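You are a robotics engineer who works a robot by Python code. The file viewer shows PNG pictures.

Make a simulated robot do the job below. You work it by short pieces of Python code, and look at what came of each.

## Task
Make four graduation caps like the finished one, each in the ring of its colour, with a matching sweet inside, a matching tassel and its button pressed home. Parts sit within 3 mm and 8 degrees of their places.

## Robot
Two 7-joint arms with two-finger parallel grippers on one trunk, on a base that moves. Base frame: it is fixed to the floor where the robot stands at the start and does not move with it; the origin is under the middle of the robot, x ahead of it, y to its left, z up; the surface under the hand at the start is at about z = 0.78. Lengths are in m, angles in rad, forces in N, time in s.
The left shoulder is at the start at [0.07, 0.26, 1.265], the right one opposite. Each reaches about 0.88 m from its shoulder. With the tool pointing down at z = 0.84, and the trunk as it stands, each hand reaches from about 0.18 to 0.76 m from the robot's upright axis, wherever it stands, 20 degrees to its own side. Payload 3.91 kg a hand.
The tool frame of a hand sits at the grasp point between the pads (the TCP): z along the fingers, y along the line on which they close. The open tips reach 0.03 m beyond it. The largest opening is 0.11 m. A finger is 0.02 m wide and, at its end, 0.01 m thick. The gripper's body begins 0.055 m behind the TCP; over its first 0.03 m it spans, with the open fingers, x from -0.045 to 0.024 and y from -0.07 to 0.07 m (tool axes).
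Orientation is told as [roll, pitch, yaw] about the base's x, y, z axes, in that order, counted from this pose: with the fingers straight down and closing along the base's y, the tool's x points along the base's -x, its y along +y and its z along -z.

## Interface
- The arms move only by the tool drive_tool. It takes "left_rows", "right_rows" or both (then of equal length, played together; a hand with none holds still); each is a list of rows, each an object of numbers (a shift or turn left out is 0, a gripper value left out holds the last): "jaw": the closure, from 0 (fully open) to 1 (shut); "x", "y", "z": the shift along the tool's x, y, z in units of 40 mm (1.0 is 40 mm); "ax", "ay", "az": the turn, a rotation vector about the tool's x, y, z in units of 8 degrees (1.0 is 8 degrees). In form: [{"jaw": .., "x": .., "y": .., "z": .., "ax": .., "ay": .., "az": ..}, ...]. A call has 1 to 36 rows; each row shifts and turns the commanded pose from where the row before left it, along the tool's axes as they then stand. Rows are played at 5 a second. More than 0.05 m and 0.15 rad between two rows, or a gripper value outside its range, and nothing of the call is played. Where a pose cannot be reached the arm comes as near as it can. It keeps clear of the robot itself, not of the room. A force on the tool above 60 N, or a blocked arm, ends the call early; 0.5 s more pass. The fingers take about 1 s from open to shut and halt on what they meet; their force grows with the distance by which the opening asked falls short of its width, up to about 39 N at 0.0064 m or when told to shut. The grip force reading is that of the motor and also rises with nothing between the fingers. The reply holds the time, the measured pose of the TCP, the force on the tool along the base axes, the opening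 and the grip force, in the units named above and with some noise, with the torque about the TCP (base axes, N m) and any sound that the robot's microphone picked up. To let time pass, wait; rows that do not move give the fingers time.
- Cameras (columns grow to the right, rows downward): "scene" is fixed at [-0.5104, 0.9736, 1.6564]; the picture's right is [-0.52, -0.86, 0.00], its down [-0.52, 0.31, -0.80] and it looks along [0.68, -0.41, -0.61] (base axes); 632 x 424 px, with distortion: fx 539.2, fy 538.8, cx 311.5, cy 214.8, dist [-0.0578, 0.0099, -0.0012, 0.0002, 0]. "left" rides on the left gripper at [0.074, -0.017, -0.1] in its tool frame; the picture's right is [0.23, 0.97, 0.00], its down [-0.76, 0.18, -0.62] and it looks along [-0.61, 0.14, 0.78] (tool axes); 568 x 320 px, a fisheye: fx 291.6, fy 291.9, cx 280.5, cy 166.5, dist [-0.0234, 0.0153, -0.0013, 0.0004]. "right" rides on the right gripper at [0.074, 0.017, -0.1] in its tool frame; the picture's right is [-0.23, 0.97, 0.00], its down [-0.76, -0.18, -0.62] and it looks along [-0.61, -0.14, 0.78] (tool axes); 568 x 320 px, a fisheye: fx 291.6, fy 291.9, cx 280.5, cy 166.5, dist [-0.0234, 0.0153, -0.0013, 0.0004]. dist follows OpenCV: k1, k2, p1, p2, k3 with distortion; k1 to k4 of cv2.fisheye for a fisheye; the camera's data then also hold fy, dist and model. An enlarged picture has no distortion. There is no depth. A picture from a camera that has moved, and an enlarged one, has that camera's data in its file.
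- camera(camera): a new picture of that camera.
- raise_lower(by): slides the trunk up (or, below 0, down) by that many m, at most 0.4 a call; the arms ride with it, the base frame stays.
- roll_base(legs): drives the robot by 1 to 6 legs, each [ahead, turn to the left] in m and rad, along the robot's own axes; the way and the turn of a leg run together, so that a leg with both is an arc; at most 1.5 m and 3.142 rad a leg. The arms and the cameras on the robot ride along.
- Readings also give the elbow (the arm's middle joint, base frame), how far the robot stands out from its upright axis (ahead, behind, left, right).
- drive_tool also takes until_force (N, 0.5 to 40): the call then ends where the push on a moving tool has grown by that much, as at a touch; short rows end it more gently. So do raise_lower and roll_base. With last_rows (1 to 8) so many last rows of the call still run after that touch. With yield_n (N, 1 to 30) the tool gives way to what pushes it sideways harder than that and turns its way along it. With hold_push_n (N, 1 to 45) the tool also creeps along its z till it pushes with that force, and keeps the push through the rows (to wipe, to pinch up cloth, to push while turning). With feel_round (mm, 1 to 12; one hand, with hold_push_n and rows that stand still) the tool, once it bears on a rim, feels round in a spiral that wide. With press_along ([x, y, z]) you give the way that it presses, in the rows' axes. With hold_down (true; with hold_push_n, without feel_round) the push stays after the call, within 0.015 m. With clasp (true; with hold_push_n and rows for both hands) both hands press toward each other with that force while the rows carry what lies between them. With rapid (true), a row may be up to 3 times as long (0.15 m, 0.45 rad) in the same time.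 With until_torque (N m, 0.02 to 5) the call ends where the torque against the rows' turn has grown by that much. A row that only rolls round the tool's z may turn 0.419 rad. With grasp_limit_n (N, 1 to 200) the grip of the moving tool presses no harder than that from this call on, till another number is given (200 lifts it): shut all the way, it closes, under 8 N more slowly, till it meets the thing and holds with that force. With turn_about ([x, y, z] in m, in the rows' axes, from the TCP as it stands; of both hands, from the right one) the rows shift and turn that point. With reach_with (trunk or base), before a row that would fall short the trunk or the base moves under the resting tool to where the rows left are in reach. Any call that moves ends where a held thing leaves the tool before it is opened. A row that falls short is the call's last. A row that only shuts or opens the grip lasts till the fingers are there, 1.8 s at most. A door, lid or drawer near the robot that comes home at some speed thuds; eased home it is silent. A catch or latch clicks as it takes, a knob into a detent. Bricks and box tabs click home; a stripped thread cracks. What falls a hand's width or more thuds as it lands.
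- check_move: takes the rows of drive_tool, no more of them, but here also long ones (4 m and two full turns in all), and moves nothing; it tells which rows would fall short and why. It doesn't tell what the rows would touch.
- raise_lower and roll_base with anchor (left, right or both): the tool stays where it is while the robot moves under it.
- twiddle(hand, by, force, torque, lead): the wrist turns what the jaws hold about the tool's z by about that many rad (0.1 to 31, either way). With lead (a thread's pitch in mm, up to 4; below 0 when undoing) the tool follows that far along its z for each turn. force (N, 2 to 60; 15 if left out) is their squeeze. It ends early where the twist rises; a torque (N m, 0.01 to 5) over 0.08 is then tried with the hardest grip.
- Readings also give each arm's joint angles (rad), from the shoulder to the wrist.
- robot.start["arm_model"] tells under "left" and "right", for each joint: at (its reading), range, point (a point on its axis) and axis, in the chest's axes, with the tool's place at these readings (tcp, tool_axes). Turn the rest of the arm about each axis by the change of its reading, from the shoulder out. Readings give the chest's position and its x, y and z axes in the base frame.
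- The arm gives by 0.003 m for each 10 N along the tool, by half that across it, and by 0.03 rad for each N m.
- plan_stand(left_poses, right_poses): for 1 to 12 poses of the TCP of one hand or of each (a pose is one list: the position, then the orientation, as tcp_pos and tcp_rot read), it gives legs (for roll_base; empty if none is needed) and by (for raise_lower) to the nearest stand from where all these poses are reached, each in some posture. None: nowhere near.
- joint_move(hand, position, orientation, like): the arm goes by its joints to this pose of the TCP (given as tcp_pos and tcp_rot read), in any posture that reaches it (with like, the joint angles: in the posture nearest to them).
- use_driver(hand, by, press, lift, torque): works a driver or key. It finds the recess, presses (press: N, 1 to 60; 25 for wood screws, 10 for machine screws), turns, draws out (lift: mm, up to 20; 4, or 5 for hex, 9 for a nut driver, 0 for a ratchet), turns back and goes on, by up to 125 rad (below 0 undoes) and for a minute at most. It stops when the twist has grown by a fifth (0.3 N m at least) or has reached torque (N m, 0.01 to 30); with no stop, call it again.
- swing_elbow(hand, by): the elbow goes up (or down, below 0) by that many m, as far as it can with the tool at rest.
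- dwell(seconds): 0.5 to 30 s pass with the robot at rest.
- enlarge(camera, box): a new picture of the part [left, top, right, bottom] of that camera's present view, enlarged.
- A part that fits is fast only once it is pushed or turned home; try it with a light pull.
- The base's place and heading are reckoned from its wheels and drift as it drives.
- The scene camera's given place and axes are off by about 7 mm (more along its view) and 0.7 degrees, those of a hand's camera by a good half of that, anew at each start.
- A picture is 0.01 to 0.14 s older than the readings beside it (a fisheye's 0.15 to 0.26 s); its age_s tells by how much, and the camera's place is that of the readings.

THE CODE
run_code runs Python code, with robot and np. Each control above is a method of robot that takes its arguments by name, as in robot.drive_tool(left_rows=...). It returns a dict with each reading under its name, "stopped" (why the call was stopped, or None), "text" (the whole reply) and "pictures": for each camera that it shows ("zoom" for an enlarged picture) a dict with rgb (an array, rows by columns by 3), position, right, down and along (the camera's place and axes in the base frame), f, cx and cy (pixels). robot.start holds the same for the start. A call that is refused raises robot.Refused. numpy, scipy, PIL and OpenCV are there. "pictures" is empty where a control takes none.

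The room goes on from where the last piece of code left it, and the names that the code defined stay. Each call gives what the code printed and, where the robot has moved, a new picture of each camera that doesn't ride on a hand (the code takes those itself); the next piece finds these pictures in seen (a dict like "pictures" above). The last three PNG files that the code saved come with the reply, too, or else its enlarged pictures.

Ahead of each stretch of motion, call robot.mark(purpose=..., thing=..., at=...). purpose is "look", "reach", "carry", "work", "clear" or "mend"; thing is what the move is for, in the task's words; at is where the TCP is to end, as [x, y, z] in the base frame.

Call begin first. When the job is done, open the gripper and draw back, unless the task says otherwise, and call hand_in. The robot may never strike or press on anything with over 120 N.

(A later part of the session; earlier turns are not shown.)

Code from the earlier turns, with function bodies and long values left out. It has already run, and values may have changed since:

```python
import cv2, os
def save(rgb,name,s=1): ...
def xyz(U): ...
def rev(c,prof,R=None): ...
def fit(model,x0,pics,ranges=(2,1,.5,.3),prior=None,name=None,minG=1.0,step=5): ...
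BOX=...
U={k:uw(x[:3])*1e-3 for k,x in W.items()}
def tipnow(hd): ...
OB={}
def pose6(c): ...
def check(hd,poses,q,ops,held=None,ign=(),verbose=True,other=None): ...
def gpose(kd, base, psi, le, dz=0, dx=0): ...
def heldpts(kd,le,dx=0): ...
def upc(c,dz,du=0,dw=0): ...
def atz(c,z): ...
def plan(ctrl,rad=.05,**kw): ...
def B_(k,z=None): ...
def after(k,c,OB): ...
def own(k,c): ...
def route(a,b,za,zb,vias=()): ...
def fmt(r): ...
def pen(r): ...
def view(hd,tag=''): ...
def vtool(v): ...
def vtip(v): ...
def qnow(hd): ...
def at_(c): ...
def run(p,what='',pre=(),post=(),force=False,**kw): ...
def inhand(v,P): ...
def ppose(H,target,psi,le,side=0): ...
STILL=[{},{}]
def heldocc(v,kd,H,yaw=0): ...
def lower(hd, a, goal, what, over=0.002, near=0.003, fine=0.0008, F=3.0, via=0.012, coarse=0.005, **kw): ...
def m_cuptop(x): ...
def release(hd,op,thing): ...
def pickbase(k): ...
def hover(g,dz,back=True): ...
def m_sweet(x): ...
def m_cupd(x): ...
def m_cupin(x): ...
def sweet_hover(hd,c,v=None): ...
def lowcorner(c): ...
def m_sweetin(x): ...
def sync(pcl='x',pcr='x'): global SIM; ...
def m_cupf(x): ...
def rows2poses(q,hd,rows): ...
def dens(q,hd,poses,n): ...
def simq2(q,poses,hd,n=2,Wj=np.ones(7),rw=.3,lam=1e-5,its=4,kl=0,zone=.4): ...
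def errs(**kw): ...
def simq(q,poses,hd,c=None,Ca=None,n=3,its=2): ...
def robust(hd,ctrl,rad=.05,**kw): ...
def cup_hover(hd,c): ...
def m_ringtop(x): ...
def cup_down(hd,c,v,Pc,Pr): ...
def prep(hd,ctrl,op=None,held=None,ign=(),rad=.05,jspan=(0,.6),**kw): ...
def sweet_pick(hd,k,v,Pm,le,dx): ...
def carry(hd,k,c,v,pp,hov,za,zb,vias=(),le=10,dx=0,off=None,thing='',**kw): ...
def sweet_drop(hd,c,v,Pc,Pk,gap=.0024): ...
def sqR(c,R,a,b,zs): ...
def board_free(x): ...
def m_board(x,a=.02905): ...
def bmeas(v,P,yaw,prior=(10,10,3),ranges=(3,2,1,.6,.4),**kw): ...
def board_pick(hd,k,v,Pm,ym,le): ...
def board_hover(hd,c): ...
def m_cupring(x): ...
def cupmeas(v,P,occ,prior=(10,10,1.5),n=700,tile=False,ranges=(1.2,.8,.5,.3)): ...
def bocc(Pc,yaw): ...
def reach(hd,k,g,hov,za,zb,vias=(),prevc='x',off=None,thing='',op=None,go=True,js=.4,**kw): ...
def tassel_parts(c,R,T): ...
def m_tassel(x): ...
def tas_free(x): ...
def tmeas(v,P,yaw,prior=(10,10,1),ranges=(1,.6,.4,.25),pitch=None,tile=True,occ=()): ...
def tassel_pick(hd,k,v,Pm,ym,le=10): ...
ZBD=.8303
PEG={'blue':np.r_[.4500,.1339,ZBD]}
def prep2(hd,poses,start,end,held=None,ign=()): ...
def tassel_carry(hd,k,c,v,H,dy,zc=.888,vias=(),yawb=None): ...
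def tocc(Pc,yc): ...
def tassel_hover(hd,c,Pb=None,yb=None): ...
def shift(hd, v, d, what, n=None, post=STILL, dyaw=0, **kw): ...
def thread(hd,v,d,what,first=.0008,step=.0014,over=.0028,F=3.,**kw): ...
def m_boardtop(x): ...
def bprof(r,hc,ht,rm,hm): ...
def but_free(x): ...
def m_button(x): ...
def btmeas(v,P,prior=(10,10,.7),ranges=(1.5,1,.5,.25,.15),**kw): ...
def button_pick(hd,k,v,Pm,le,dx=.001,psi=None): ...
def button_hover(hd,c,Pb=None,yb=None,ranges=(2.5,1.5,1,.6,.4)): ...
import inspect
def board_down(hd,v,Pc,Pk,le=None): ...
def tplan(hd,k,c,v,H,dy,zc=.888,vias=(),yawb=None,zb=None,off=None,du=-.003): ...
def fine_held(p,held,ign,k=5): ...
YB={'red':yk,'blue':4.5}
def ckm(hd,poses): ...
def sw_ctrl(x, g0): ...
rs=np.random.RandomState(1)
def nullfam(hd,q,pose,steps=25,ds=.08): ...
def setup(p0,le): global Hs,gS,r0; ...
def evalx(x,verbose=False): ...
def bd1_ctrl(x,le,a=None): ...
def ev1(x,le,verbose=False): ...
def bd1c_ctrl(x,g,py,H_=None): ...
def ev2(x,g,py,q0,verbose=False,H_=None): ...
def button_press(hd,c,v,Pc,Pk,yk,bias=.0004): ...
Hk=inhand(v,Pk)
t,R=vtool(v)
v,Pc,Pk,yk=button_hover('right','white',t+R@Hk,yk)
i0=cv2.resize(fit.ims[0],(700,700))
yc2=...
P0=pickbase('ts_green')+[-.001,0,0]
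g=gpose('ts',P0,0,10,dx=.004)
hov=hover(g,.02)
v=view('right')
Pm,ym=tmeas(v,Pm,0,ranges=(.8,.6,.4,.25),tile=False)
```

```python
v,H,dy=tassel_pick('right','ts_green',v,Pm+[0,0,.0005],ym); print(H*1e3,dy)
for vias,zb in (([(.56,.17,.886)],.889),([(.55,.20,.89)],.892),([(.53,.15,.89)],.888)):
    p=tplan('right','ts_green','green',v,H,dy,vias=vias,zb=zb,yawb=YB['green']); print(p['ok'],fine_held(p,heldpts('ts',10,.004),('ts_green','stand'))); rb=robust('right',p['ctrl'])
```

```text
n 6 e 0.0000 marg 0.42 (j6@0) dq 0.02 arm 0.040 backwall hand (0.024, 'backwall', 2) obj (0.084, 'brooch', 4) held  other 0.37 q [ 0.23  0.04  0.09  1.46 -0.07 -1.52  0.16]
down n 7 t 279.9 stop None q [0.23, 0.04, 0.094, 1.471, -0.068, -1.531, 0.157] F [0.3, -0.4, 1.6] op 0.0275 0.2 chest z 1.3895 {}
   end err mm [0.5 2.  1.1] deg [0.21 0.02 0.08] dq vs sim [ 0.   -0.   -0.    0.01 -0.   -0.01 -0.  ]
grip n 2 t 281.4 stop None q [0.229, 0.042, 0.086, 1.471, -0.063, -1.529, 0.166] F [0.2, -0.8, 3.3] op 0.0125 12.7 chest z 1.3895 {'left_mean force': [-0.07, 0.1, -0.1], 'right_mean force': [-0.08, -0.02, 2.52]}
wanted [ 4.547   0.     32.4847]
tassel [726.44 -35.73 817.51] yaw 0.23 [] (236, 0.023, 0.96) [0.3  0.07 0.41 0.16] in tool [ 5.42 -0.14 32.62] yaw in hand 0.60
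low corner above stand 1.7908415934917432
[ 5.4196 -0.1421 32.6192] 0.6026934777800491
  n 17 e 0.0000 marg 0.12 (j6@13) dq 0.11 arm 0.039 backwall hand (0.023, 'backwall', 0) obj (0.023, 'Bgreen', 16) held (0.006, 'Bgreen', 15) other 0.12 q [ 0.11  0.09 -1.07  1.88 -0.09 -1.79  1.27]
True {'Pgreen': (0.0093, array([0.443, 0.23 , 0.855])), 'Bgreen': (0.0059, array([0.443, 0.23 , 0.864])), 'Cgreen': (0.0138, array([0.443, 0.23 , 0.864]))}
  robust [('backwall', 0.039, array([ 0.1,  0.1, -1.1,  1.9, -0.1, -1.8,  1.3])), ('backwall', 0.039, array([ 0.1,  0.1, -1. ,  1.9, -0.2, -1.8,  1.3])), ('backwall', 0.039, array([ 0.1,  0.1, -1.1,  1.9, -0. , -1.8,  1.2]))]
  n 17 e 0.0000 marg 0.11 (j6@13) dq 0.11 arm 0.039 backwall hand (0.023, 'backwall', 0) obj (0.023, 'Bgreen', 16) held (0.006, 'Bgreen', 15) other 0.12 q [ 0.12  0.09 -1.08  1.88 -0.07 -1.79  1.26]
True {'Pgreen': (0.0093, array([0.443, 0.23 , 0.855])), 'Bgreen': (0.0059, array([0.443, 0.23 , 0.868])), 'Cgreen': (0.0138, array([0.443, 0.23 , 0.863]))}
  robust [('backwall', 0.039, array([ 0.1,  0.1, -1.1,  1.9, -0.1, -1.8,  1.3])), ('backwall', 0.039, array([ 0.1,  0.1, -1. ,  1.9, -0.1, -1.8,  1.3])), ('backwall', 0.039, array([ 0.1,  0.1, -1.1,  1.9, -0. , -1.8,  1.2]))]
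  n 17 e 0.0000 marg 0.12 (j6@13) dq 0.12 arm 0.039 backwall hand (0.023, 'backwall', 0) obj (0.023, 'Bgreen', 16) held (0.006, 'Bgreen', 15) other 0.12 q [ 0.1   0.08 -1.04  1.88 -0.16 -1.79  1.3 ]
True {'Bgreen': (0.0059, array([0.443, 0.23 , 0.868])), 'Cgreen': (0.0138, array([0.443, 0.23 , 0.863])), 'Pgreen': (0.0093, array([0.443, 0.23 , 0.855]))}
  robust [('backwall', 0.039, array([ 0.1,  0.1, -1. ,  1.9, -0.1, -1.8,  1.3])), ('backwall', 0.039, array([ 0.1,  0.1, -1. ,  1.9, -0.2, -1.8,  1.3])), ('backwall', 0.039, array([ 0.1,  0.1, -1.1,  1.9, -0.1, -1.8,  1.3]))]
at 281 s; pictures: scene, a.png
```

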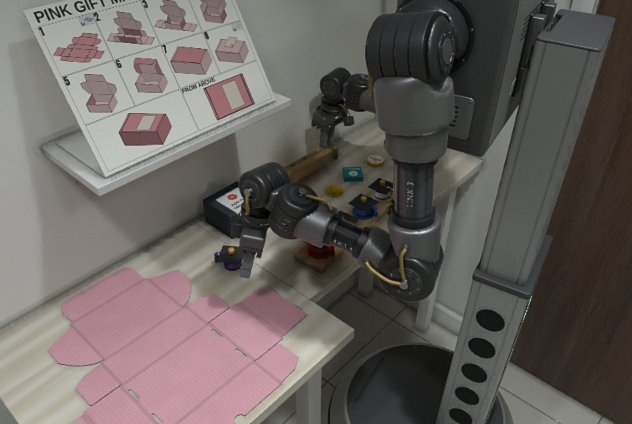

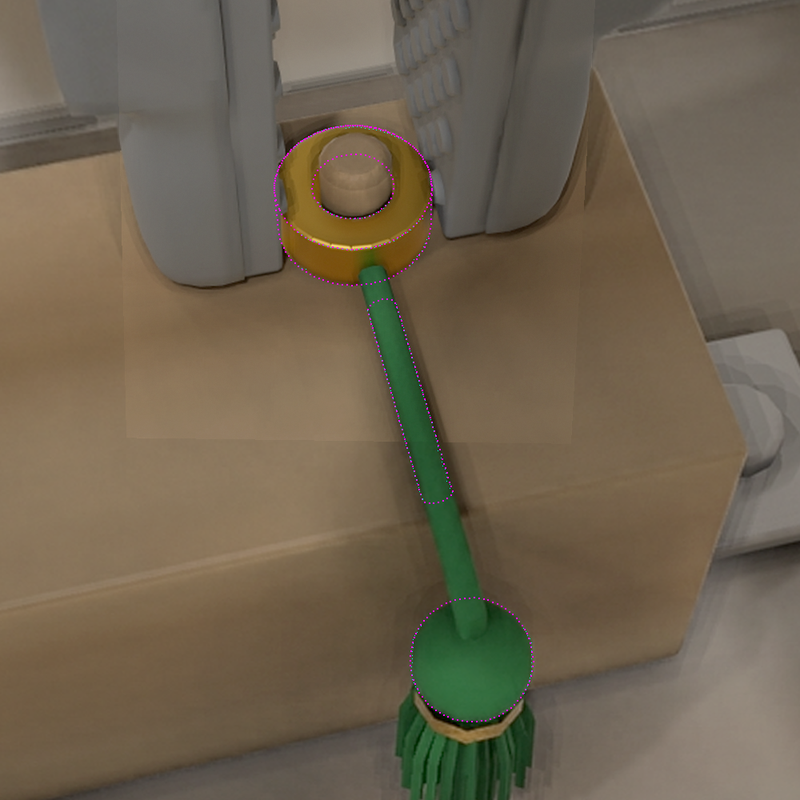

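```python
p=tplan('right','ts_green','green',v,H,dy,vias=[(.555,.17,.885)],zb=.887,yawb=YB['green']); print(fine_held(p,heldpts('ts',10,.004),('ts_green','stand')))
robot.mark(purpose='carry',thing='green tassel onto the peg of the green cap',at=at_(p['pp']))
r=run(p,'carry',post=STILL)
v,Pc,yc,Pk,yk=tassel_hover('right','green',yb=YB['green'])
```

```text
n 17 e 0.0000 marg 0.13 (j6@14) dq 0.11 arm 0.039 backwall hand (0.023, 'backwall', 0) obj (0.023, 'Bgreen', 16) held (0.006, 'Bgreen', 15) other 0.12 q [ 0.11  0.09 -1.07  1.88 -0.09 -1.79  1.27]
{'Pgreen': (0.0115, array([0.443, 0.23 , 0.857])), 'Bgreen': (0.0059, array([0.443, 0.23 , 0.866])), 'Cgreen': (0.0138, array([0.443, 0.23 , 0.862]))}
carry n 19 t 285.3 stop None q [0.113, 0.082, -1.068, 1.878, -0.115, -1.801, 1.292] F [-1.3, 0.3, -0.1] op 0.0125 12.6 chest z 1.3893 {'left_mean force': [-0.04, -0.19, 0.34], 'right_mean force': [-0.02, 0.05, -0.58]}
   end err mm [-0.4  0.7 -1. ] deg [ 0.11  0.13 -0.35] dq vs sim [ 0.   -0.01  0.   -0.   -0.02 -0.01  0.02]
tassel [438.31 230.09 849.53] yaw 5.05 [-0.38] (240, 0.021, 0.95) [0.24 0.07 0.27 0.18 0.65] in tool [ 5.38 -0.14 32.56] yaw in hand 0.58
meas [441.17 229.27 829.96] d [-0.08 -0.53 -0.59] yaw 4.8 (152, 0.009, 0.99) sd [0.14 0.05 0.13 0.1 ] in tool [ 6.06 -1.03 52.31]
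ring - peg base [-2.86  0.81 19.57] yaw 0.24
at 285 s; pictures: scene, a.png
```

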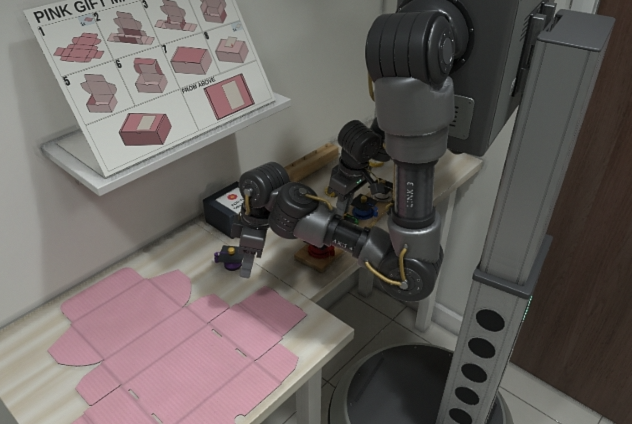

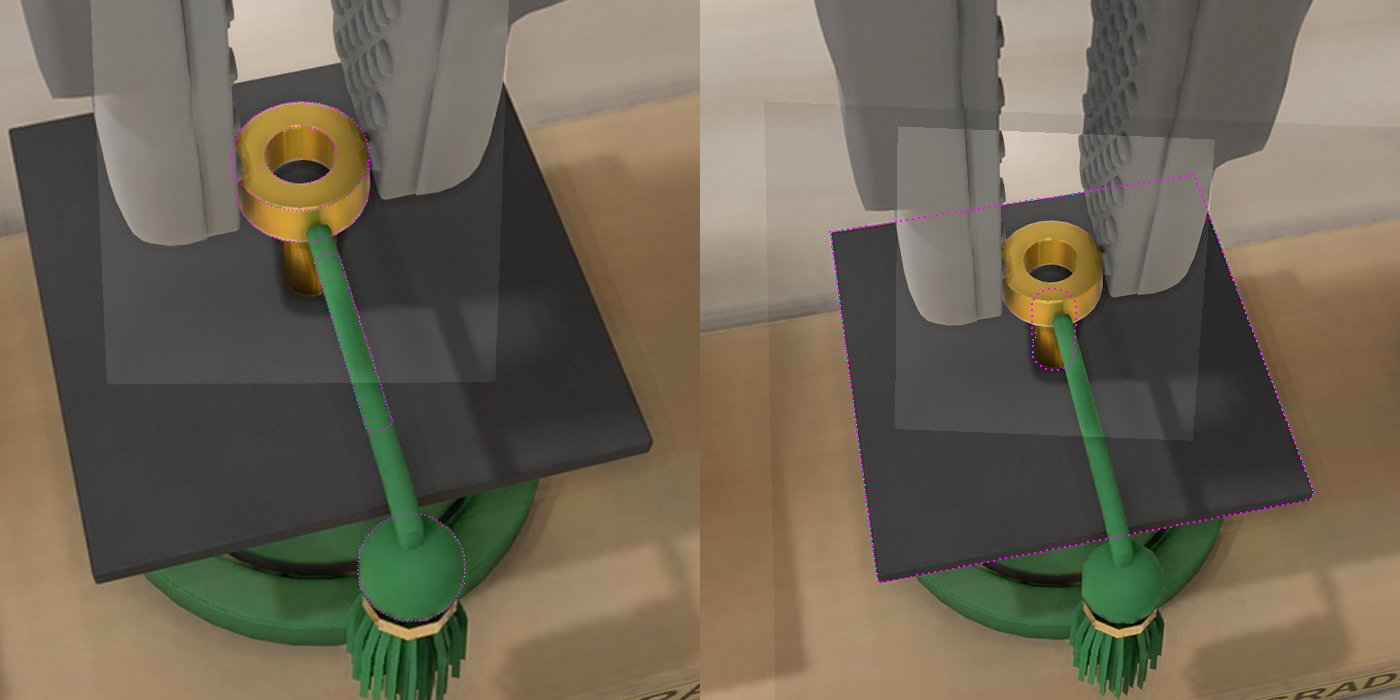

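```python
r=shift('right',v,Pk+[.0005,0,.014]-Pc,'align')
v,Pc,yc,Pk,yk=tassel_hover('right','green',Pk,yk)
```

```text
align n 4 t 286.2 stop None q [0.113, 0.087, -1.061, 1.862, -0.115, -1.78, 1.285] F [0.2, -0.1, -0.2] op 0.0125 12.2 chest z 1.3893 {'left_mean force': [0.01, 0.19, 0.24], 'right_mean force': [-0.11, 0.01, -0.31]}
tassel [440.95 228.27 844.54] yaw 5.08 [-0.72] (242, 0.026, 0.94) [0.23 0.07 0.26 0.18 0.67] in tool [ 5.35 -0.13 32.59] yaw in hand 0.62
meas [440.42 228.65 830.61] d [-0.76 -0.62  0.65] yaw 4.7 (155, 0.011, 0.99) sd [0.15 0.05 0.12 0.1 ] in tool [ 8.28  0.41 46.21]
ring - peg base [ 0.53 -0.39 13.92] yaw 0.38
at 286 s; pictures: scene, a.png
```

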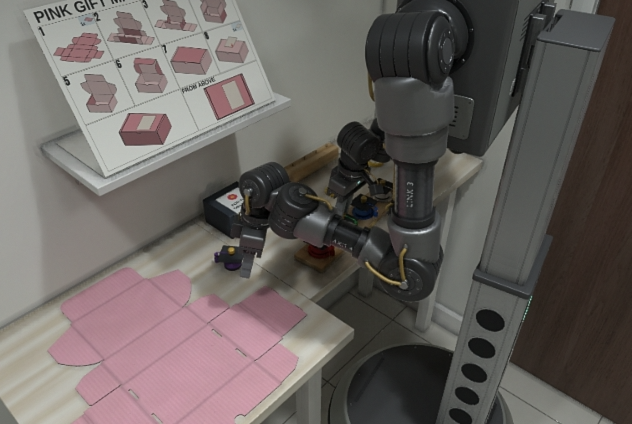

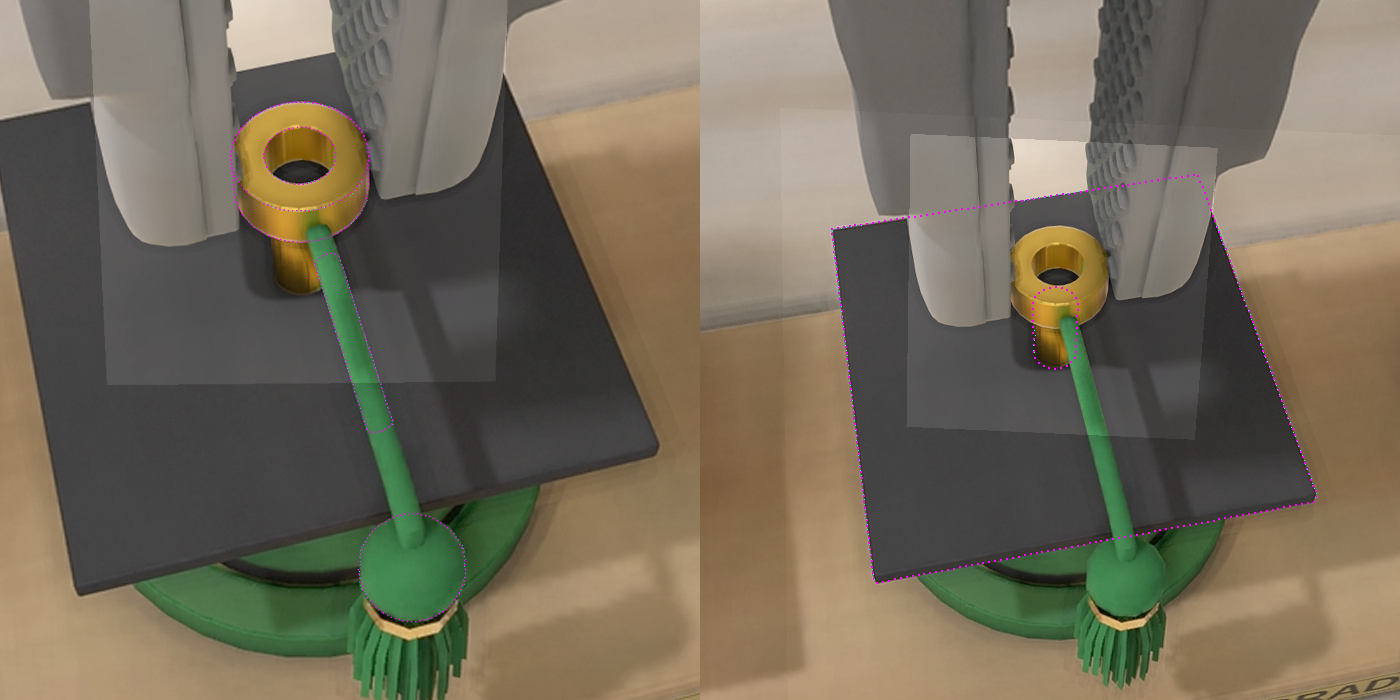

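```python
r=thread('right',v,Pk+[.0005,-.0001,0]-Pc,'thread',first=.0008,step=.0014,over=.0032)
v,Pc,yc,Pk,yk=tassel_hover('right','green',Pk,yk)
```

```text
thread n 16 t 289.5 stop stopped in row 14 (right hand): the force on the tool changed by as much as was asked; the commanded pose now lies on the row's line, as far along as the tool got q [0.117, 0.094, -1.073, 1.822, -0.113, -1.735, 1.297] F [0.3, 0.5, 1.0] op 0.0125 12.2 chest z 1.3893 {'stopped in row 14 (right hand)': "the force on the tool changed by as much as was asked; the commanded pose now lies on the row's line, as far along as the tool got"}
   moved [  0.2   0.3 -14.3] wanted [ -0.    0.3 -13.9]
tassel [441.39 228.56 830.89] yaw 5.00 [-1.08] (227, 0.02, 0.96) [0.23 0.08 0.25 0.2  0.89] in tool [ 5.27 -0.13 32.64] yaw in hand 0.73
meas [440.62 228.88 831.46] d [0.2  0.23 0.84] yaw 4.56 (148, 0.01, 0.99) sd [0.14 0.05 0.11 0.1 ] in tool [ 5.91  0.24 31.95]
ring - peg base [ 0.77 -0.32 -0.57] yaw 0.44
at 290 s; pictures: scene, a.png
```

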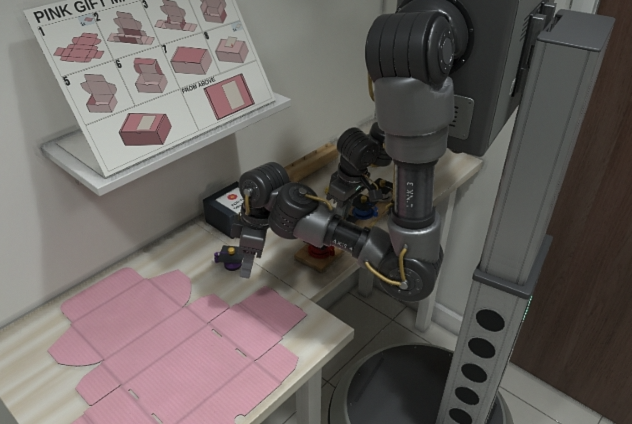

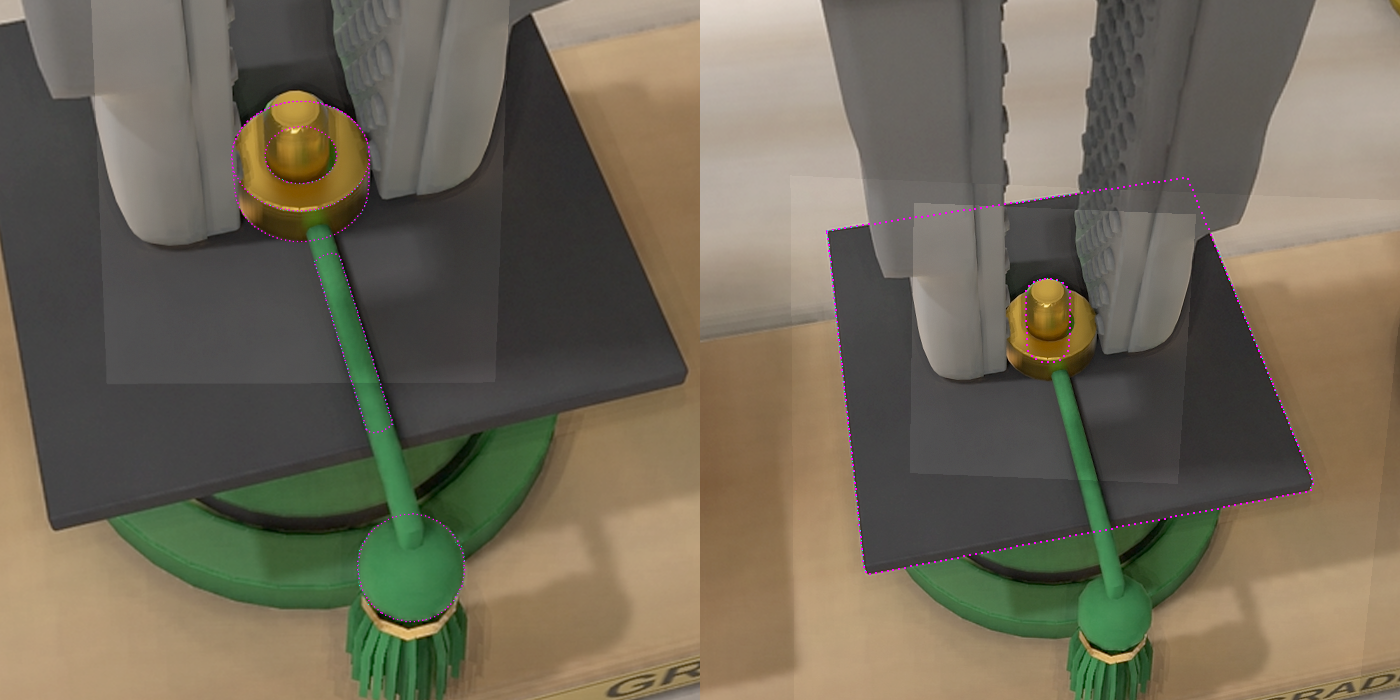

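```python
Hk=inhand(v,Pk); r=release('right',.032,'green tassel'); after('ts_green','green',OB)
v=view('right'); t,R=vtool(v); v,Pc,yc,Pk,yk=tassel_hover('right','green',t+R@Hk,yk); PEG['green']=(PEG['green']+Pk)/2; YB['green']=yk
print(BOX['box'],BOX['card'],U['bt2'])
a=tipnow('right'); q0=qnow('right')
for psi in (5,30,45,60,75,90,-60,-85):
  for le in (0,6,12):
    g=gpose('bt',pickbase('bt2'),psi,le,dx=.0015); hov=hover(g,.025)
    ps=plan(route(a,hov,.86,.83,[(.58,.25,.85)])+[g],.04,vmax=.03); r_=check('right',ps,q0,.032,None,own('bt2','green'),False)
    print(psi,le,'n',len(ps),fmt(r_),r_['Q'][-1].round(2))
```

```text
open n 1 t 290.3 stop None q [0.117, 0.094, -1.073, 1.822, -0.113, -1.735, 1.297] F [1.1, -0.1, 0.2] op 0.0324 0.1 chest z 1.3893 {'left_mean force': [-0.08, -0.16, 0.15], 'right_mean force': [-0.08, 0.13, 0.45]}
tassel [441.37 229.01 830.98] yaw 3.12 [-1.07] (290, 0.026, 0.91) [0.23 0.06 0.25 0.17 0.81] in tool [ 5.24  0.31 32.64] yaw in hand -1.14
meas [440.71 229.15 831.57] d [0.11 0.28 0.02] yaw 4.65 (138, 0.007, 0.95) sd [0.14 0.07 0.13 0.16] in tool [ 5.78  0.5  31.95]
ring - peg base [ 0.66 -0.15 -0.59] yaw -1.53
((0.64, 0.311, 0.7), (0.75, 0.432, 0.851)) ((0.604, 0.318, 0.846), (0.72, 0.424, 0.852)) [0.6705 0.2738 0.7761]
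5 0 n 13 e0.000 m0.14 arm-0.012 h-0.012 o0.015 hl0.990 ot0.11 [ 0.54 -0.26 -0.46  0.76 -0.13 -1.36  0.75]
5 6 n 13 e0.000 m0.19 arm-0.003 h-0.003 o0.015 hl0.990 ot0.11 [ 0.49 -0.21 -0.58  0.9  -0.14 -1.33  0.84]
5 12 n 13 e0.000 m0.22 arm0.001 h0.001 o0.015 hl0.990 ot0.11 [ 0.46 -0.15 -0.71  1.   -0.13 -1.29  0.95]
30 0 n 13 e0.000 m0.15 arm-0.012 h-0.012 o0.016 hl0.990 ot0.12 [ 0.56 -0.25 -0.47  0.75 -0.25 -1.34  0.43]
30 6 n 13 e0.000 m0.21 arm0.004 h0.004 o0.016 hl0.990 ot0.12 [ 0.49 -0.19 -0.54  0.91 -0.27 -1.31  0.5 ]
30 12 n 13 e0.000 m0.23 arm0.014 h0.007 o0.015 hl0.990 ot0.12 [ 0.44 -0.13 -0.62  1.03 -0.29 -1.25  0.58]
45 0 n 13 e0.000 m0.16 arm-0.012 h-0.012 o0.016 hl0.990 ot0.12 [ 0.57 -0.24 -0.48  0.73 -0.32 -1.33  0.24]
45 6 n 13 e0.000 m0.21 arm0.008 h0.008 o0.016 hl0.990 ot0.12 [ 0.49 -0.19 -0.51  0.9  -0.35 -1.29  0.29]
45 12 n 13 e0.000 m0.23 arm0.021 h0.011 o0.016 hl0.990 ot0.12 [ 0.44 -0.13 -0.55  1.02 -0.38 -1.23  0.34]
60 0 n 13 e0.000 m0.17 arm-0.012 h-0.012 o0.018 hl0.990 ot0.12 [ 0.59 -0.23 -0.49  0.72 -0.38 -1.32  0.05]
60 6 n 13 e0.000 m0.20 arm0.010 h0.010 o0.018 hl0.990 ot0.12 [ 0.51 -0.19 -0.48  0.87 -0.43 -1.28  0.07]
60 12 n 13 e0.000 m0.23 arm0.025 h0.015 o0.017 hl0.990 ot0.12 [ 0.45 -0.14 -0.48  0.99 -0.47 -1.22  0.1 ]
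75 0 n 14 e0.000 m0.17 arm-0.012 h-0.012 o0.022 hl0.990 ot0.12 [ 0.6  -0.23 -0.51  0.7  -0.45 -1.3  -0.15]
75 6 n 14 e0.000 m0.20 arm0.008 h0.008 o0.022 hl0.990 ot0.12 [ 0.53 -0.19 -0.46  0.84 -0.5  -1.27 -0.14]
75 12 n 14 e0.000 m0.21 arm0.029 h0.020 o0.021 hl0.990 ot0.12 [ 0.47 -0.15 -0.41  0.94 -0.56 -1.21 -0.15]
90 0 n 16 e0.000 m0.18 arm-0.012 h-0.012 o0.027 hl0.990 ot0.12 [ 0.62 -0.22 -0.53  0.68 -0.5  -1.29 -0.34]
90 6 n 16 e0.000 m0.18 arm0.006 h0.006 o0.027 hl0.990 ot0.12 [ 0.56 -0.19 -0.44  0.79 -0.56 -1.26 -0.36]
90 12 n 16 e0.000 m0.19 arm0.023 h0.025 o0.026 hl0.990 ot0.12 [ 0.51 -0.17 -0.35  0.86 -0.62 -1.21 -0.39]
-60 0 n 14 e0.000 m0.09 arm-0.010 h-0.010 o0.026 hl0.990 ot0.11 [ 0.51 -0.31 -0.42  0.77  0.19 -1.36  1.56]
-60 6 n 13 e0.000 m0.10 arm-0.017 h-0.017 o0.026 hl0.990 ot0.10 [ 0.54 -0.3  -0.57  0.73  0.2  -1.37  1.67]
-60 12 n 13 e0.000 m0.09 arm-0.018 h-0.018 o0.026 hl0.990 ot0.09 [ 0.58 -0.31 -0.7   0.66  0.19 -1.37  1.78]
-85 0 n 17 e0.000 m0.07 arm-0.010 h-0.010 o0.026 hl0.990 ot0.10 [ 0.51 -0.33 -0.4   0.75  0.31 -1.34  1.88]
-85 6 n 17 e0.000 m0.05 arm-0.020 h-0.020 o0.026 hl0.990 ot0.09 [ 0.58 -0.35 -0.51  0.63  0.29 -1.35  1.99]
-85 12 n 17 e0.000 m0.01 arm-0.022 h-0.022 o0.027 hl0.990 ot0.08 [ 0.67 -0.39 -0.58  0.42  0.24 -1.32  2.12]
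at 290 s; pictures: scene, a.png
```

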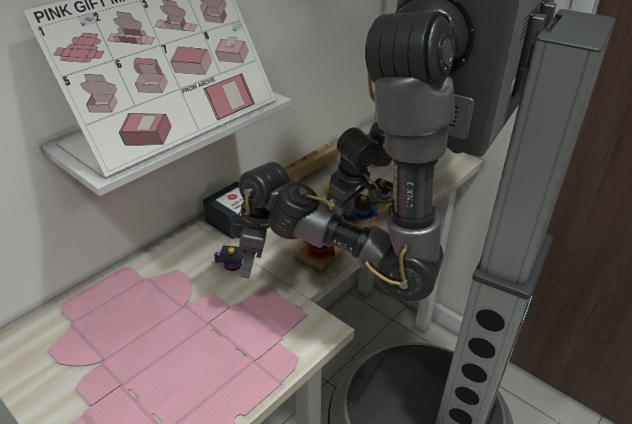

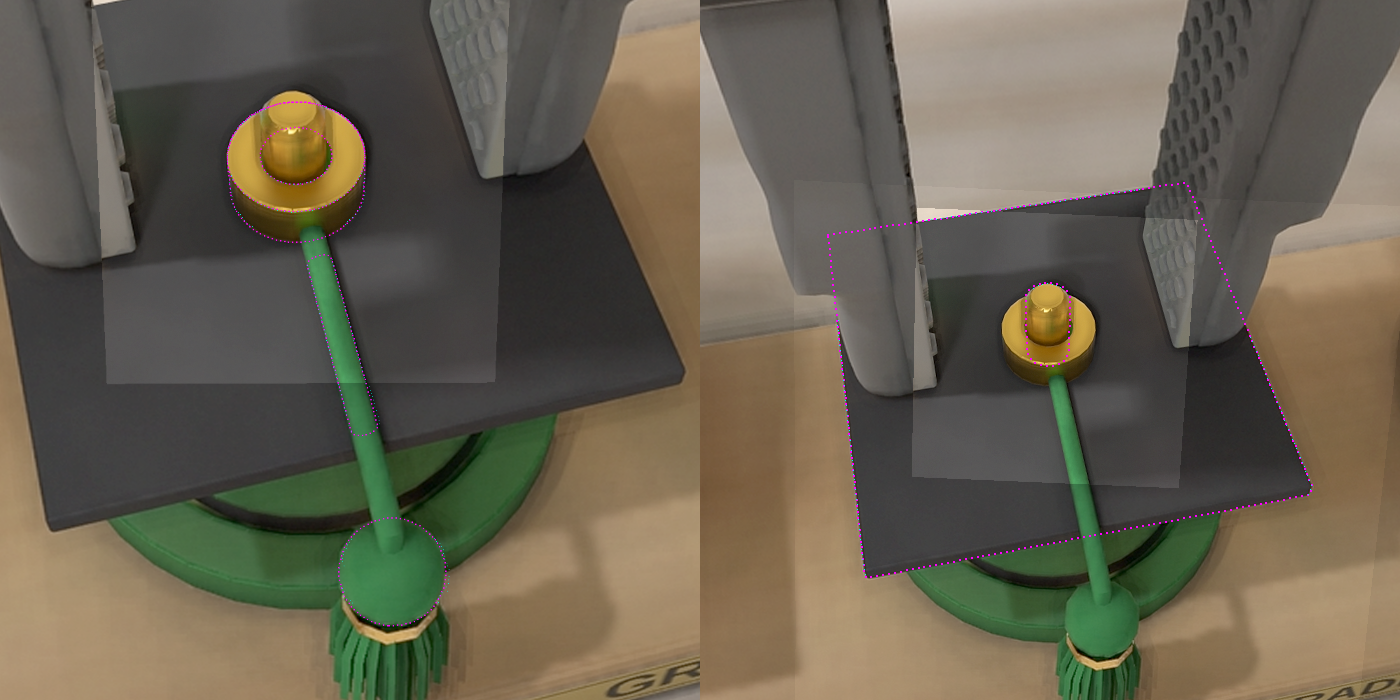

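```python
def ev3(x,verbose=False):
    psi,le=x[0],x[1]; g=gpose('bt',pickbase('bt2'),psi,le,dx=.003); hov=hover(g,.02)
    C=[a,atz(a,.858),np.r_[x[2],x[3],.845,x[4],x[5],0],atz(hover(g,.045),hov[2]+.012),hov]
    ps=plan(C,.04,vmax=.03); r_=check('right',ps+[pose6(upc(g,.008)),pose6(g)],q0,.032,None,own('bt2','green'),verbose)
    dQ=np.abs(np.diff(np.vstack([q0,r_['Q']]),axis=0))
    return pen(r_)+dQ.sum()*.15+len(ps)*.04+100*max(0,.035-r_['arm'])+150*max(0,.027-r_['hand'])+100*max(0,.018-r_['obj'])+.12*max(0,le-12),r_,C,g,hov
x=np.array([75,15,.57,.235,40,15.]); cb=ev3(x,True)[0]; sc3=np.array([6,2,.015,.015,8,3]); s=1
for i in range(250):
    xn=x+rs.randn(6)*sc3*s*(rs.rand(6)<.5); c=ev3(xn)[0]
    if c<cb: cb,x=c,xn
    if i in (100,180): s*=.6
c,r_,C,g,hov=ev3(x,True); x3=x; print(c,x.round(3))
for py in (5,25,45):
    pp=gpose('bt',B_('r_green',ZBD+.005),py,x[1],dx=.003)
    check('right',plan([g,hov,C[3],np.r_[x[2],x[3],.845,(x[0]+py)/2,x[1],0],upc(pp,.024),upc(pp,.012),pp],.04,vmax=.03),r_['Q'][-1],.015,None,('bt2','Pgreen','Tgreen','Bgreen','Cgreen'))
im=robot.camera(camera='right')['pictures']['right']['rgb']; im2=robot.enlarge(camera='scene',box=[180,70,400,260])['pictures']['zoom']['rgb']
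save(cv2.resize(im,None,fx=2,fy=2),'a.png'); save(im2,'b.png')
```

```text
n 15 e 0.0000 marg 0.24 (j6@1) dq 0.17 arm 0.039 self hand (0.018, 'box', 13) obj (0.022, 'note', 14) held  other 0.12 q [ 0.46 -0.13 -0.41  0.96 -0.62 -1.15 -0.08]
  n 17 e 0.0000 marg 0.23 (j6@1) dq 0.17 arm 0.035 self hand (0.025, 'box', 15) obj (0.026, 'note', 16) held  other 0.12 q [ 0.52 -0.14 -0.37  0.85 -0.73 -1.14 -0.28]
2.123211020945038 [89.944 15.031  0.549  0.248 26.564 10.649]
  n 16 e 0.0000 marg 0.23 (j6@13) dq 0.18 arm 0.035 self hand (0.026, 'box', 0) obj (0.029, 'note', 0) held  other 0.12 q [ 0.19  0.14 -1.21  1.85 -0.17 -1.72  1.47]
  n 13 e 0.0000 marg 0.23 (j2@3) dq 0.21 arm 0.034 self hand (0.026, 'box', 0) obj (0.029, 'note', 0) held  other 0.13 q [ 0.11  0.15 -1.05  1.88 -0.38 -1.63  1.2 ]
  n 13 e 0.0000 marg 0.20 (j2@5) dq 0.18 arm 0.030 self hand (0.026, 'box', 0) obj (0.029, 'note', 0) held  other 0.14 q [-0.    0.1  -0.82  1.89 -0.64 -1.56  0.87]
at 290 s; pictures: a.png, b.png
```

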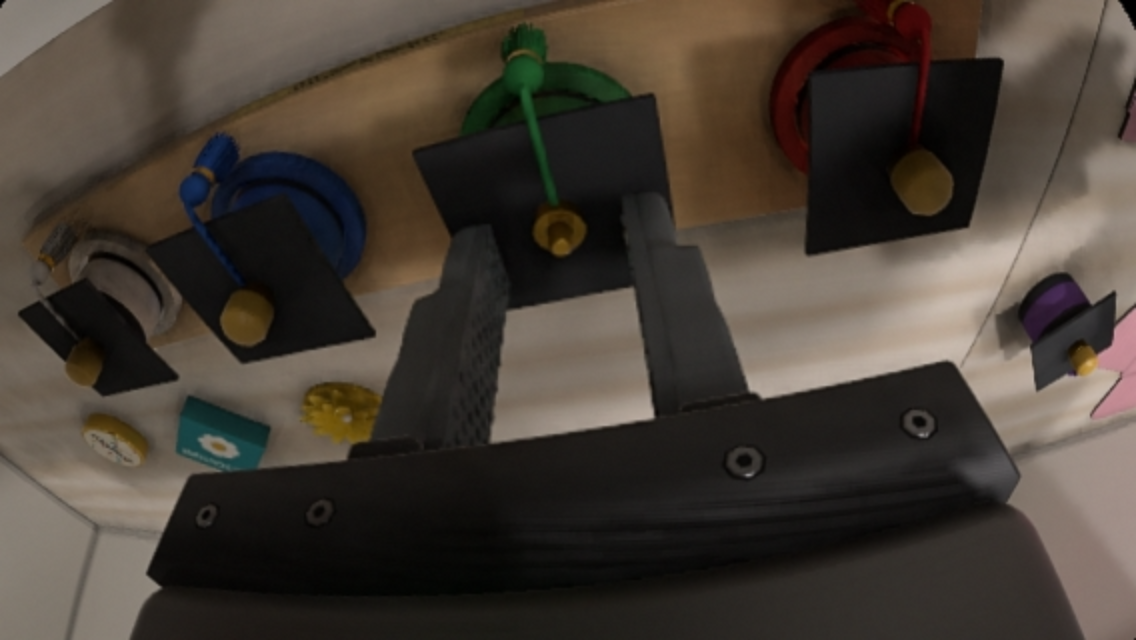

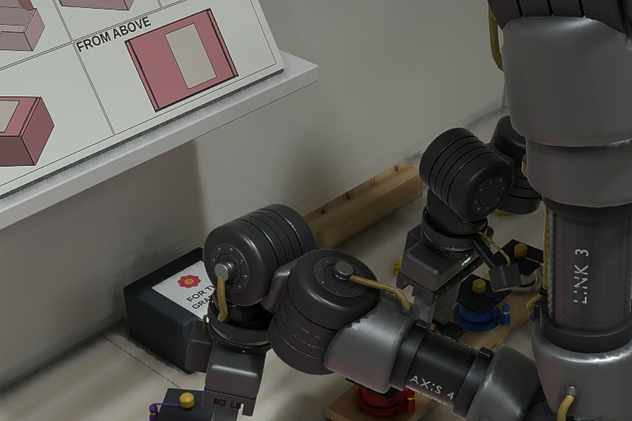

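```python
for psi,le in ((90,15),(83,14),(76,14)):
    x=x3.copy(); x[0]=psi; x[1]=le; c,r_,C,g,hov=ev3(x,True)
    ps=plan(C,.04,vmax=.03); pp=gpose('bt',B_('r_green',ZBD+.005),15,le,dx=.003)
    Cb=[g,upc(g,.015),C[3],np.r_[x[2],x[3],.845,30,le-3,0],upc(pp,.024),upc(pp,.012)]
    pb=plan(Cb,.04,vmax=.03); check('right',pb+[pose6(pp)],r_['Q'][-1],.015,heldpts('bt',le,.003),('bt2','Pgreen','Tgreen'))
    print(len(ps),len(pb),ckm('right',ps+[pose6(g)]+pb+[pose6(pp)])); robust('right',C+[g],.04,vmax=.03)
```

```text
n 17 e 0.0000 marg 0.23 (j6@1) dq 0.17 arm 0.035 brk1 hand (0.025, 'box', 15) obj (0.026, 'note', 16) held  other 0.12 q [ 0.52 -0.14 -0.37  0.85 -0.73 -1.14 -0.29]
  n 16 e 0.0000 marg 0.24 (j2@3) dq 0.16 arm 0.035 brk1 hand (0.025, 'box', 0) obj (0.007, 'Bgreen', 15) held (0.005, 'Bgreen', 15) other 0.12 q [ 0.17  0.16 -1.17  1.87 -0.19 -1.67  1.29]
15 15 every row is in reach
  robust [('shelf', 0.035, array([ 0.5, -0.1, -0.4,  0.9, -0.7, -1.1, -0.3])), ('shelf', 0.035, array([ 0.5, -0.1, -0.4,  0.8, -0.8, -1.1, -0.2])), ('shelf', 0.035, array([ 0.5, -0.1, -0.3,  0.9, -0.7, -1.2, -0.3]))]
  n 16 e 0.0000 marg 0.23 (j6@1) dq 0.17 arm 0.034 brk1 hand (0.022, 'box', 14) obj (0.024, 'note', 15) held  other 0.12 q [ 0.5  -0.14 -0.4   0.89 -0.68 -1.15 -0.18]
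  n 15 e 0.0000 marg 0.25 (j2@3) dq 0.16 arm 0.034 brk1 hand (0.023, 'box', 0) obj (0.007, 'Bgreen', 14) held (0.005, 'Bgreen', 14) other 0.12 q [ 0.14  0.15 -1.13  1.87 -0.2  -1.68  1.27]
14 14 every row is in reach
  robust [('brk1', 0.034, array([ 0.5, -0.1, -0.4,  0.9, -0.7, -1.2, -0.2])), ('brk1', 0.034, array([ 0.5, -0.1, -0.4,  0.9, -0.7, -1.1, -0.1])), ('brk1', 0.034, array([ 0.5, -0.1, -0.4,  0.9, -0.6, -1.2, -0.2]))]
  n 16 e 0.0000 marg 0.23 (j6@1) dq 0.16 arm 0.034 shelf hand (0.019, 'box', 14) obj (0.022, 'note', 15) held  other 0.12 q [ 0.48 -0.13 -0.43  0.93 -0.64 -1.16 -0.08]
  n 15 e 0.0000 marg 0.26 (j2@2) dq 0.14 arm 0.036 brk1 hand (0.021, 'box', 0) obj (0.007, 'Bgreen', 14) held (0.005, 'Bgreen', 14) other 0.12 q [ 0.14  0.15 -1.13  1.87 -0.2  -1.68  1.27]
14 14 every row is in reach
  robust [('shelf', 0.034, array([ 0.5, -0.1, -0.4,  0.9, -0.6, -1.2, -0.1])), ('shelf', 0.034, array([ 0.5, -0.1, -0.4,  0.9, -0.7, -1.1, -0. ])), ('shelf', 0.034, array([ 0.5, -0.1, -0.4,  0.9, -0.6, -1.2, -0.1]))]
at 290 s; pictures: scene
```

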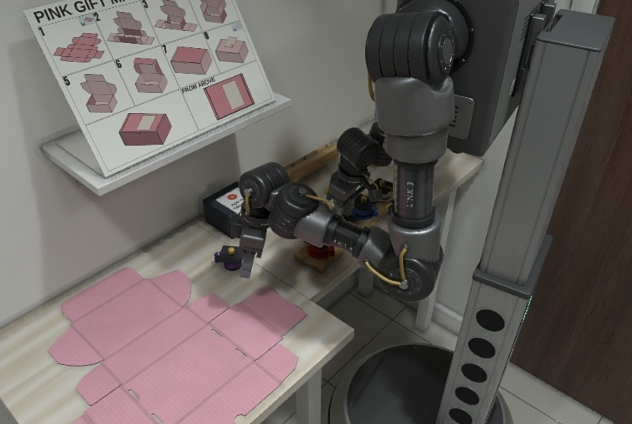

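```python
x=x3.copy(); x[0]=83; x[1]=14; a=tipnow('right'); c,r_,C,g,hov=ev3(x)
p=prep('right',C,ign=own('bt2','green'),rad=.04,vmax=.03)
robot.mark(purpose='reach',thing='button for the green cap',at=at_(g)); r=run(p,'reach',post=STILL)
v=view('right'); Pm=btmeas(v,pickbase('bt2'),prior=(10,10,1.5),ranges=(3,2,1,.5,.25,.15),name='a.png')
im=robot.camera(camera='right')['pictures']['right']['rgb']; save(cv2.resize(im[::-1,::-1],None,fx=2,fy=2),'b.png')
```

```text
n 14 e 0.0000 marg 0.23 (j6@1) dq 0.17 arm 0.035 shelf hand (0.024, 'box', 13) obj (0.026, 'note', 13) held  other 0.12 q [ 0.48 -0.14 -0.34  0.98 -0.76 -1.24 -0.15]
reach n 16 t 294.1 stop None q [0.506, -0.124, -0.382, 0.967, -0.829, -1.204, -0.047] F [-1.1, 0.4, -0.1] op 0.0324 0.1 chest z 1.3895 {'left_mean force': [0.0, 0.13, -0.12], 'right_mean force': [-0.08, 0.28, -0.47]}
   end err mm [0.5 1.  0.1] deg [0.08 0.26 0.01] dq vs sim [ 0.03  0.02 -0.04 -0.02 -0.07  0.04  0.1 ]
meas [668.99 274.39 778.83] d [-1.55  0.56  1.03] yaw None (371, 0.046, 1.0) sd [0.03 0.28 0.35] in tool [ 6.73  2.61 51.61]
at 294 s; pictures: scene, a.png, b.png
```

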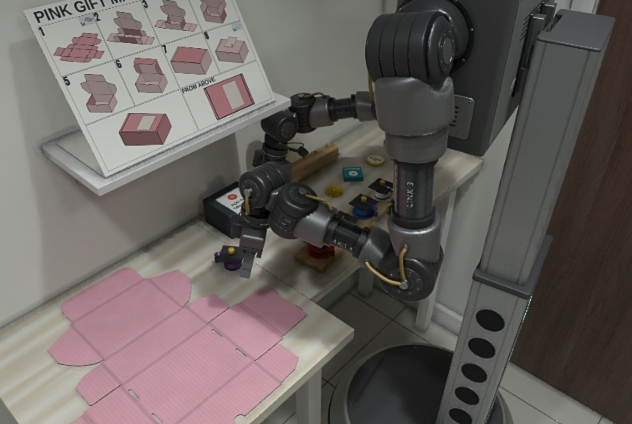

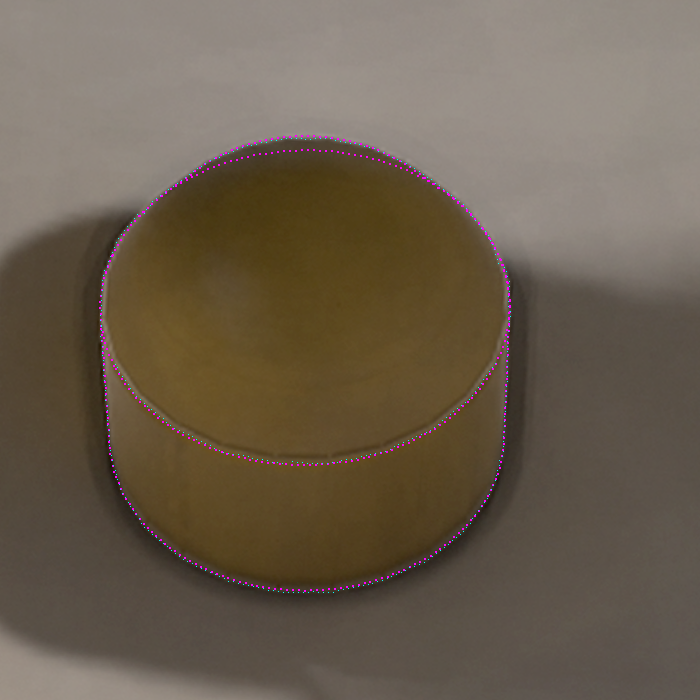

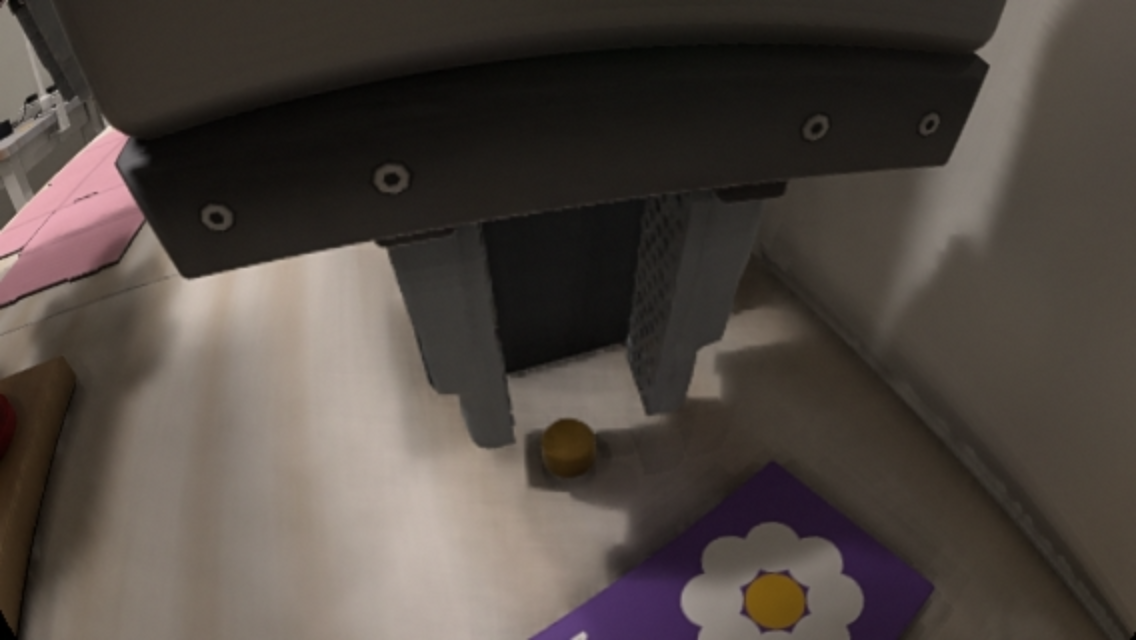

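```python
v,H=button_pick('right','bt2',v,Pm+[0,0,.0002],14,dx=.003); print(H*1e3)
gq=vtip(v); pp=ppose(H,PEG['green']+[0,0,.0053],12,gq[4]); hv=upc(pp,.0115)
Cb=[gq,upc(gq,.018),atz(hover(gq,.045),.816),np.r_[x[2],x[3],.848,30,gq[4]-2,0],upc(hv,.012),hv]
p=prep('right',Cb,held=heldpts('bt',14,.003),ign=('bt2',),rad=.04,vmax=.03); rb=robust('right',Cb,.04,vmax=.03)
```

```text
n 5 e 0.0000 marg 0.28 (j2@0) dq 0.02 arm 0.034 brk1 hand (0.021, 'box', 1) obj (0.025, 'note', 4) held  other 0.20 q [ 0.52 -0.12 -0.45  0.88 -0.75 -1.12 -0.08]
down n 6 t 295.5 stop None q [0.513, -0.119, -0.438, 0.904, -0.757, -1.133, -0.08] F [-0.4, -0.2, -0.1] op 0.0324 0.0 chest z 1.3894 {}
   end err mm [-0.7 -0.9  0.3] deg [-0.11  0.26  0.04] dq vs sim [-0.01  0.    0.01  0.02 -0.01 -0.01  0.  ]
grip n 2 t 296.4 stop None q [0.513, -0.119, -0.436, 0.906, -0.759, -1.136, -0.079] F [0.0, 0.9, 0.4] op 0.0141 39.0 chest z 1.3895 {'left_mean force': [0.19, -0.03, 0.11], 'right_mean force': [0.08, -0.18, 0.21]}
wanted [ 4.1205  0.     33.321 ]
meas [668.84 273.83 779.23] d [-0.04  0.12 -0.29] yaw None (211, 0.044, 0.96) sd [0.07 0.34 0.38] in tool [ 4.08  0.05 33.63]
low corner above table 2.0757244649943773
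[ 4.0764  0.0513 33.6301]
  n 15 e 0.0000 marg 0.26 (j6@13) dq 0.15 arm 0.035 brk1 hand (0.023, 'box', 0) obj (0.01, 'Pgreen', 14) held (0.007, 'Pgreen', 14) other 0.12 q [ 0.12  0.12 -1.08  1.9  -0.3  -1.73  1.36]
  robust [('brk1', 0.035, array([ 0.1,  0.1, -1.1,  1.9, -0.3, -1.7,  1.4])), ('brk1', 0.035, array([ 0.1,  0.1, -1. ,  1.9, -0.4, -1.7,  1.4])), ('brk1', 0.035, array([ 0.1,  0.1, -1.1,  1.9, -0.2, -1.7,  1.3]))]
at 296 s; pictures: scene, b.png
```

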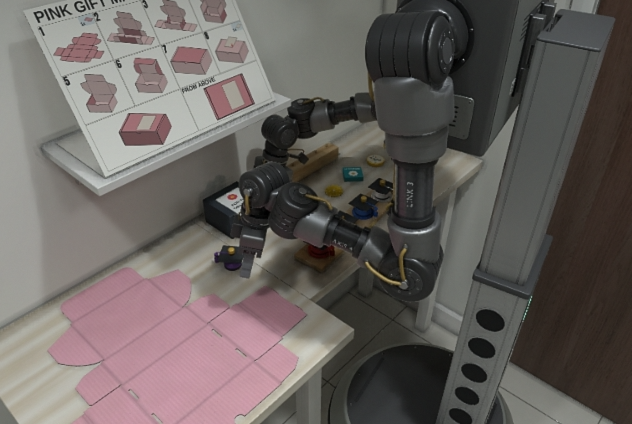

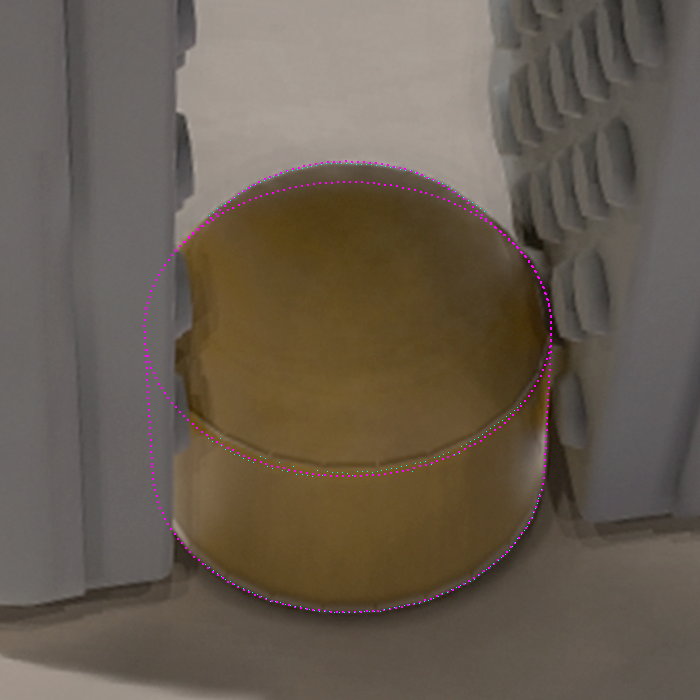

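```python
robot.mark(purpose='carry',thing='button onto the peg of the green cap',at=at_(pp)); r=run(p,'carry',post=STILL)
v,Pc,Pk,yk=button_hover('right','green',PEG['green'],YB['green']); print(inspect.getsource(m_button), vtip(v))
```

```text
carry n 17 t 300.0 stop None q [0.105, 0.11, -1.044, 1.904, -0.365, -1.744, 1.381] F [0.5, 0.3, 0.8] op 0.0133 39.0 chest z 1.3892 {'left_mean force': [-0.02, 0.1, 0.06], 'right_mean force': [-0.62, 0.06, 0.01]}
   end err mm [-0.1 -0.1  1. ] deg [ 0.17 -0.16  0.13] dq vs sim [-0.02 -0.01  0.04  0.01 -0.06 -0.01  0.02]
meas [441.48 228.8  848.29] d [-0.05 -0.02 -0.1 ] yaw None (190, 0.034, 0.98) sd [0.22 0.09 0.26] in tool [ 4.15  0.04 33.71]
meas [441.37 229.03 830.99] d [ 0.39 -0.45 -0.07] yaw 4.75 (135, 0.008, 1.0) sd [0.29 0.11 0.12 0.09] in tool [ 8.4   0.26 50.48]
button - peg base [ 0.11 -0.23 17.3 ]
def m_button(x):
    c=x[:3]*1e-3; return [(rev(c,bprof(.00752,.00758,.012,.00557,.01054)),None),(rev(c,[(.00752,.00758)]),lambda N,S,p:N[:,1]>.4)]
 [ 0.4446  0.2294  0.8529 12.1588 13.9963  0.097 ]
at 300 s; pictures: scene, a.png
```

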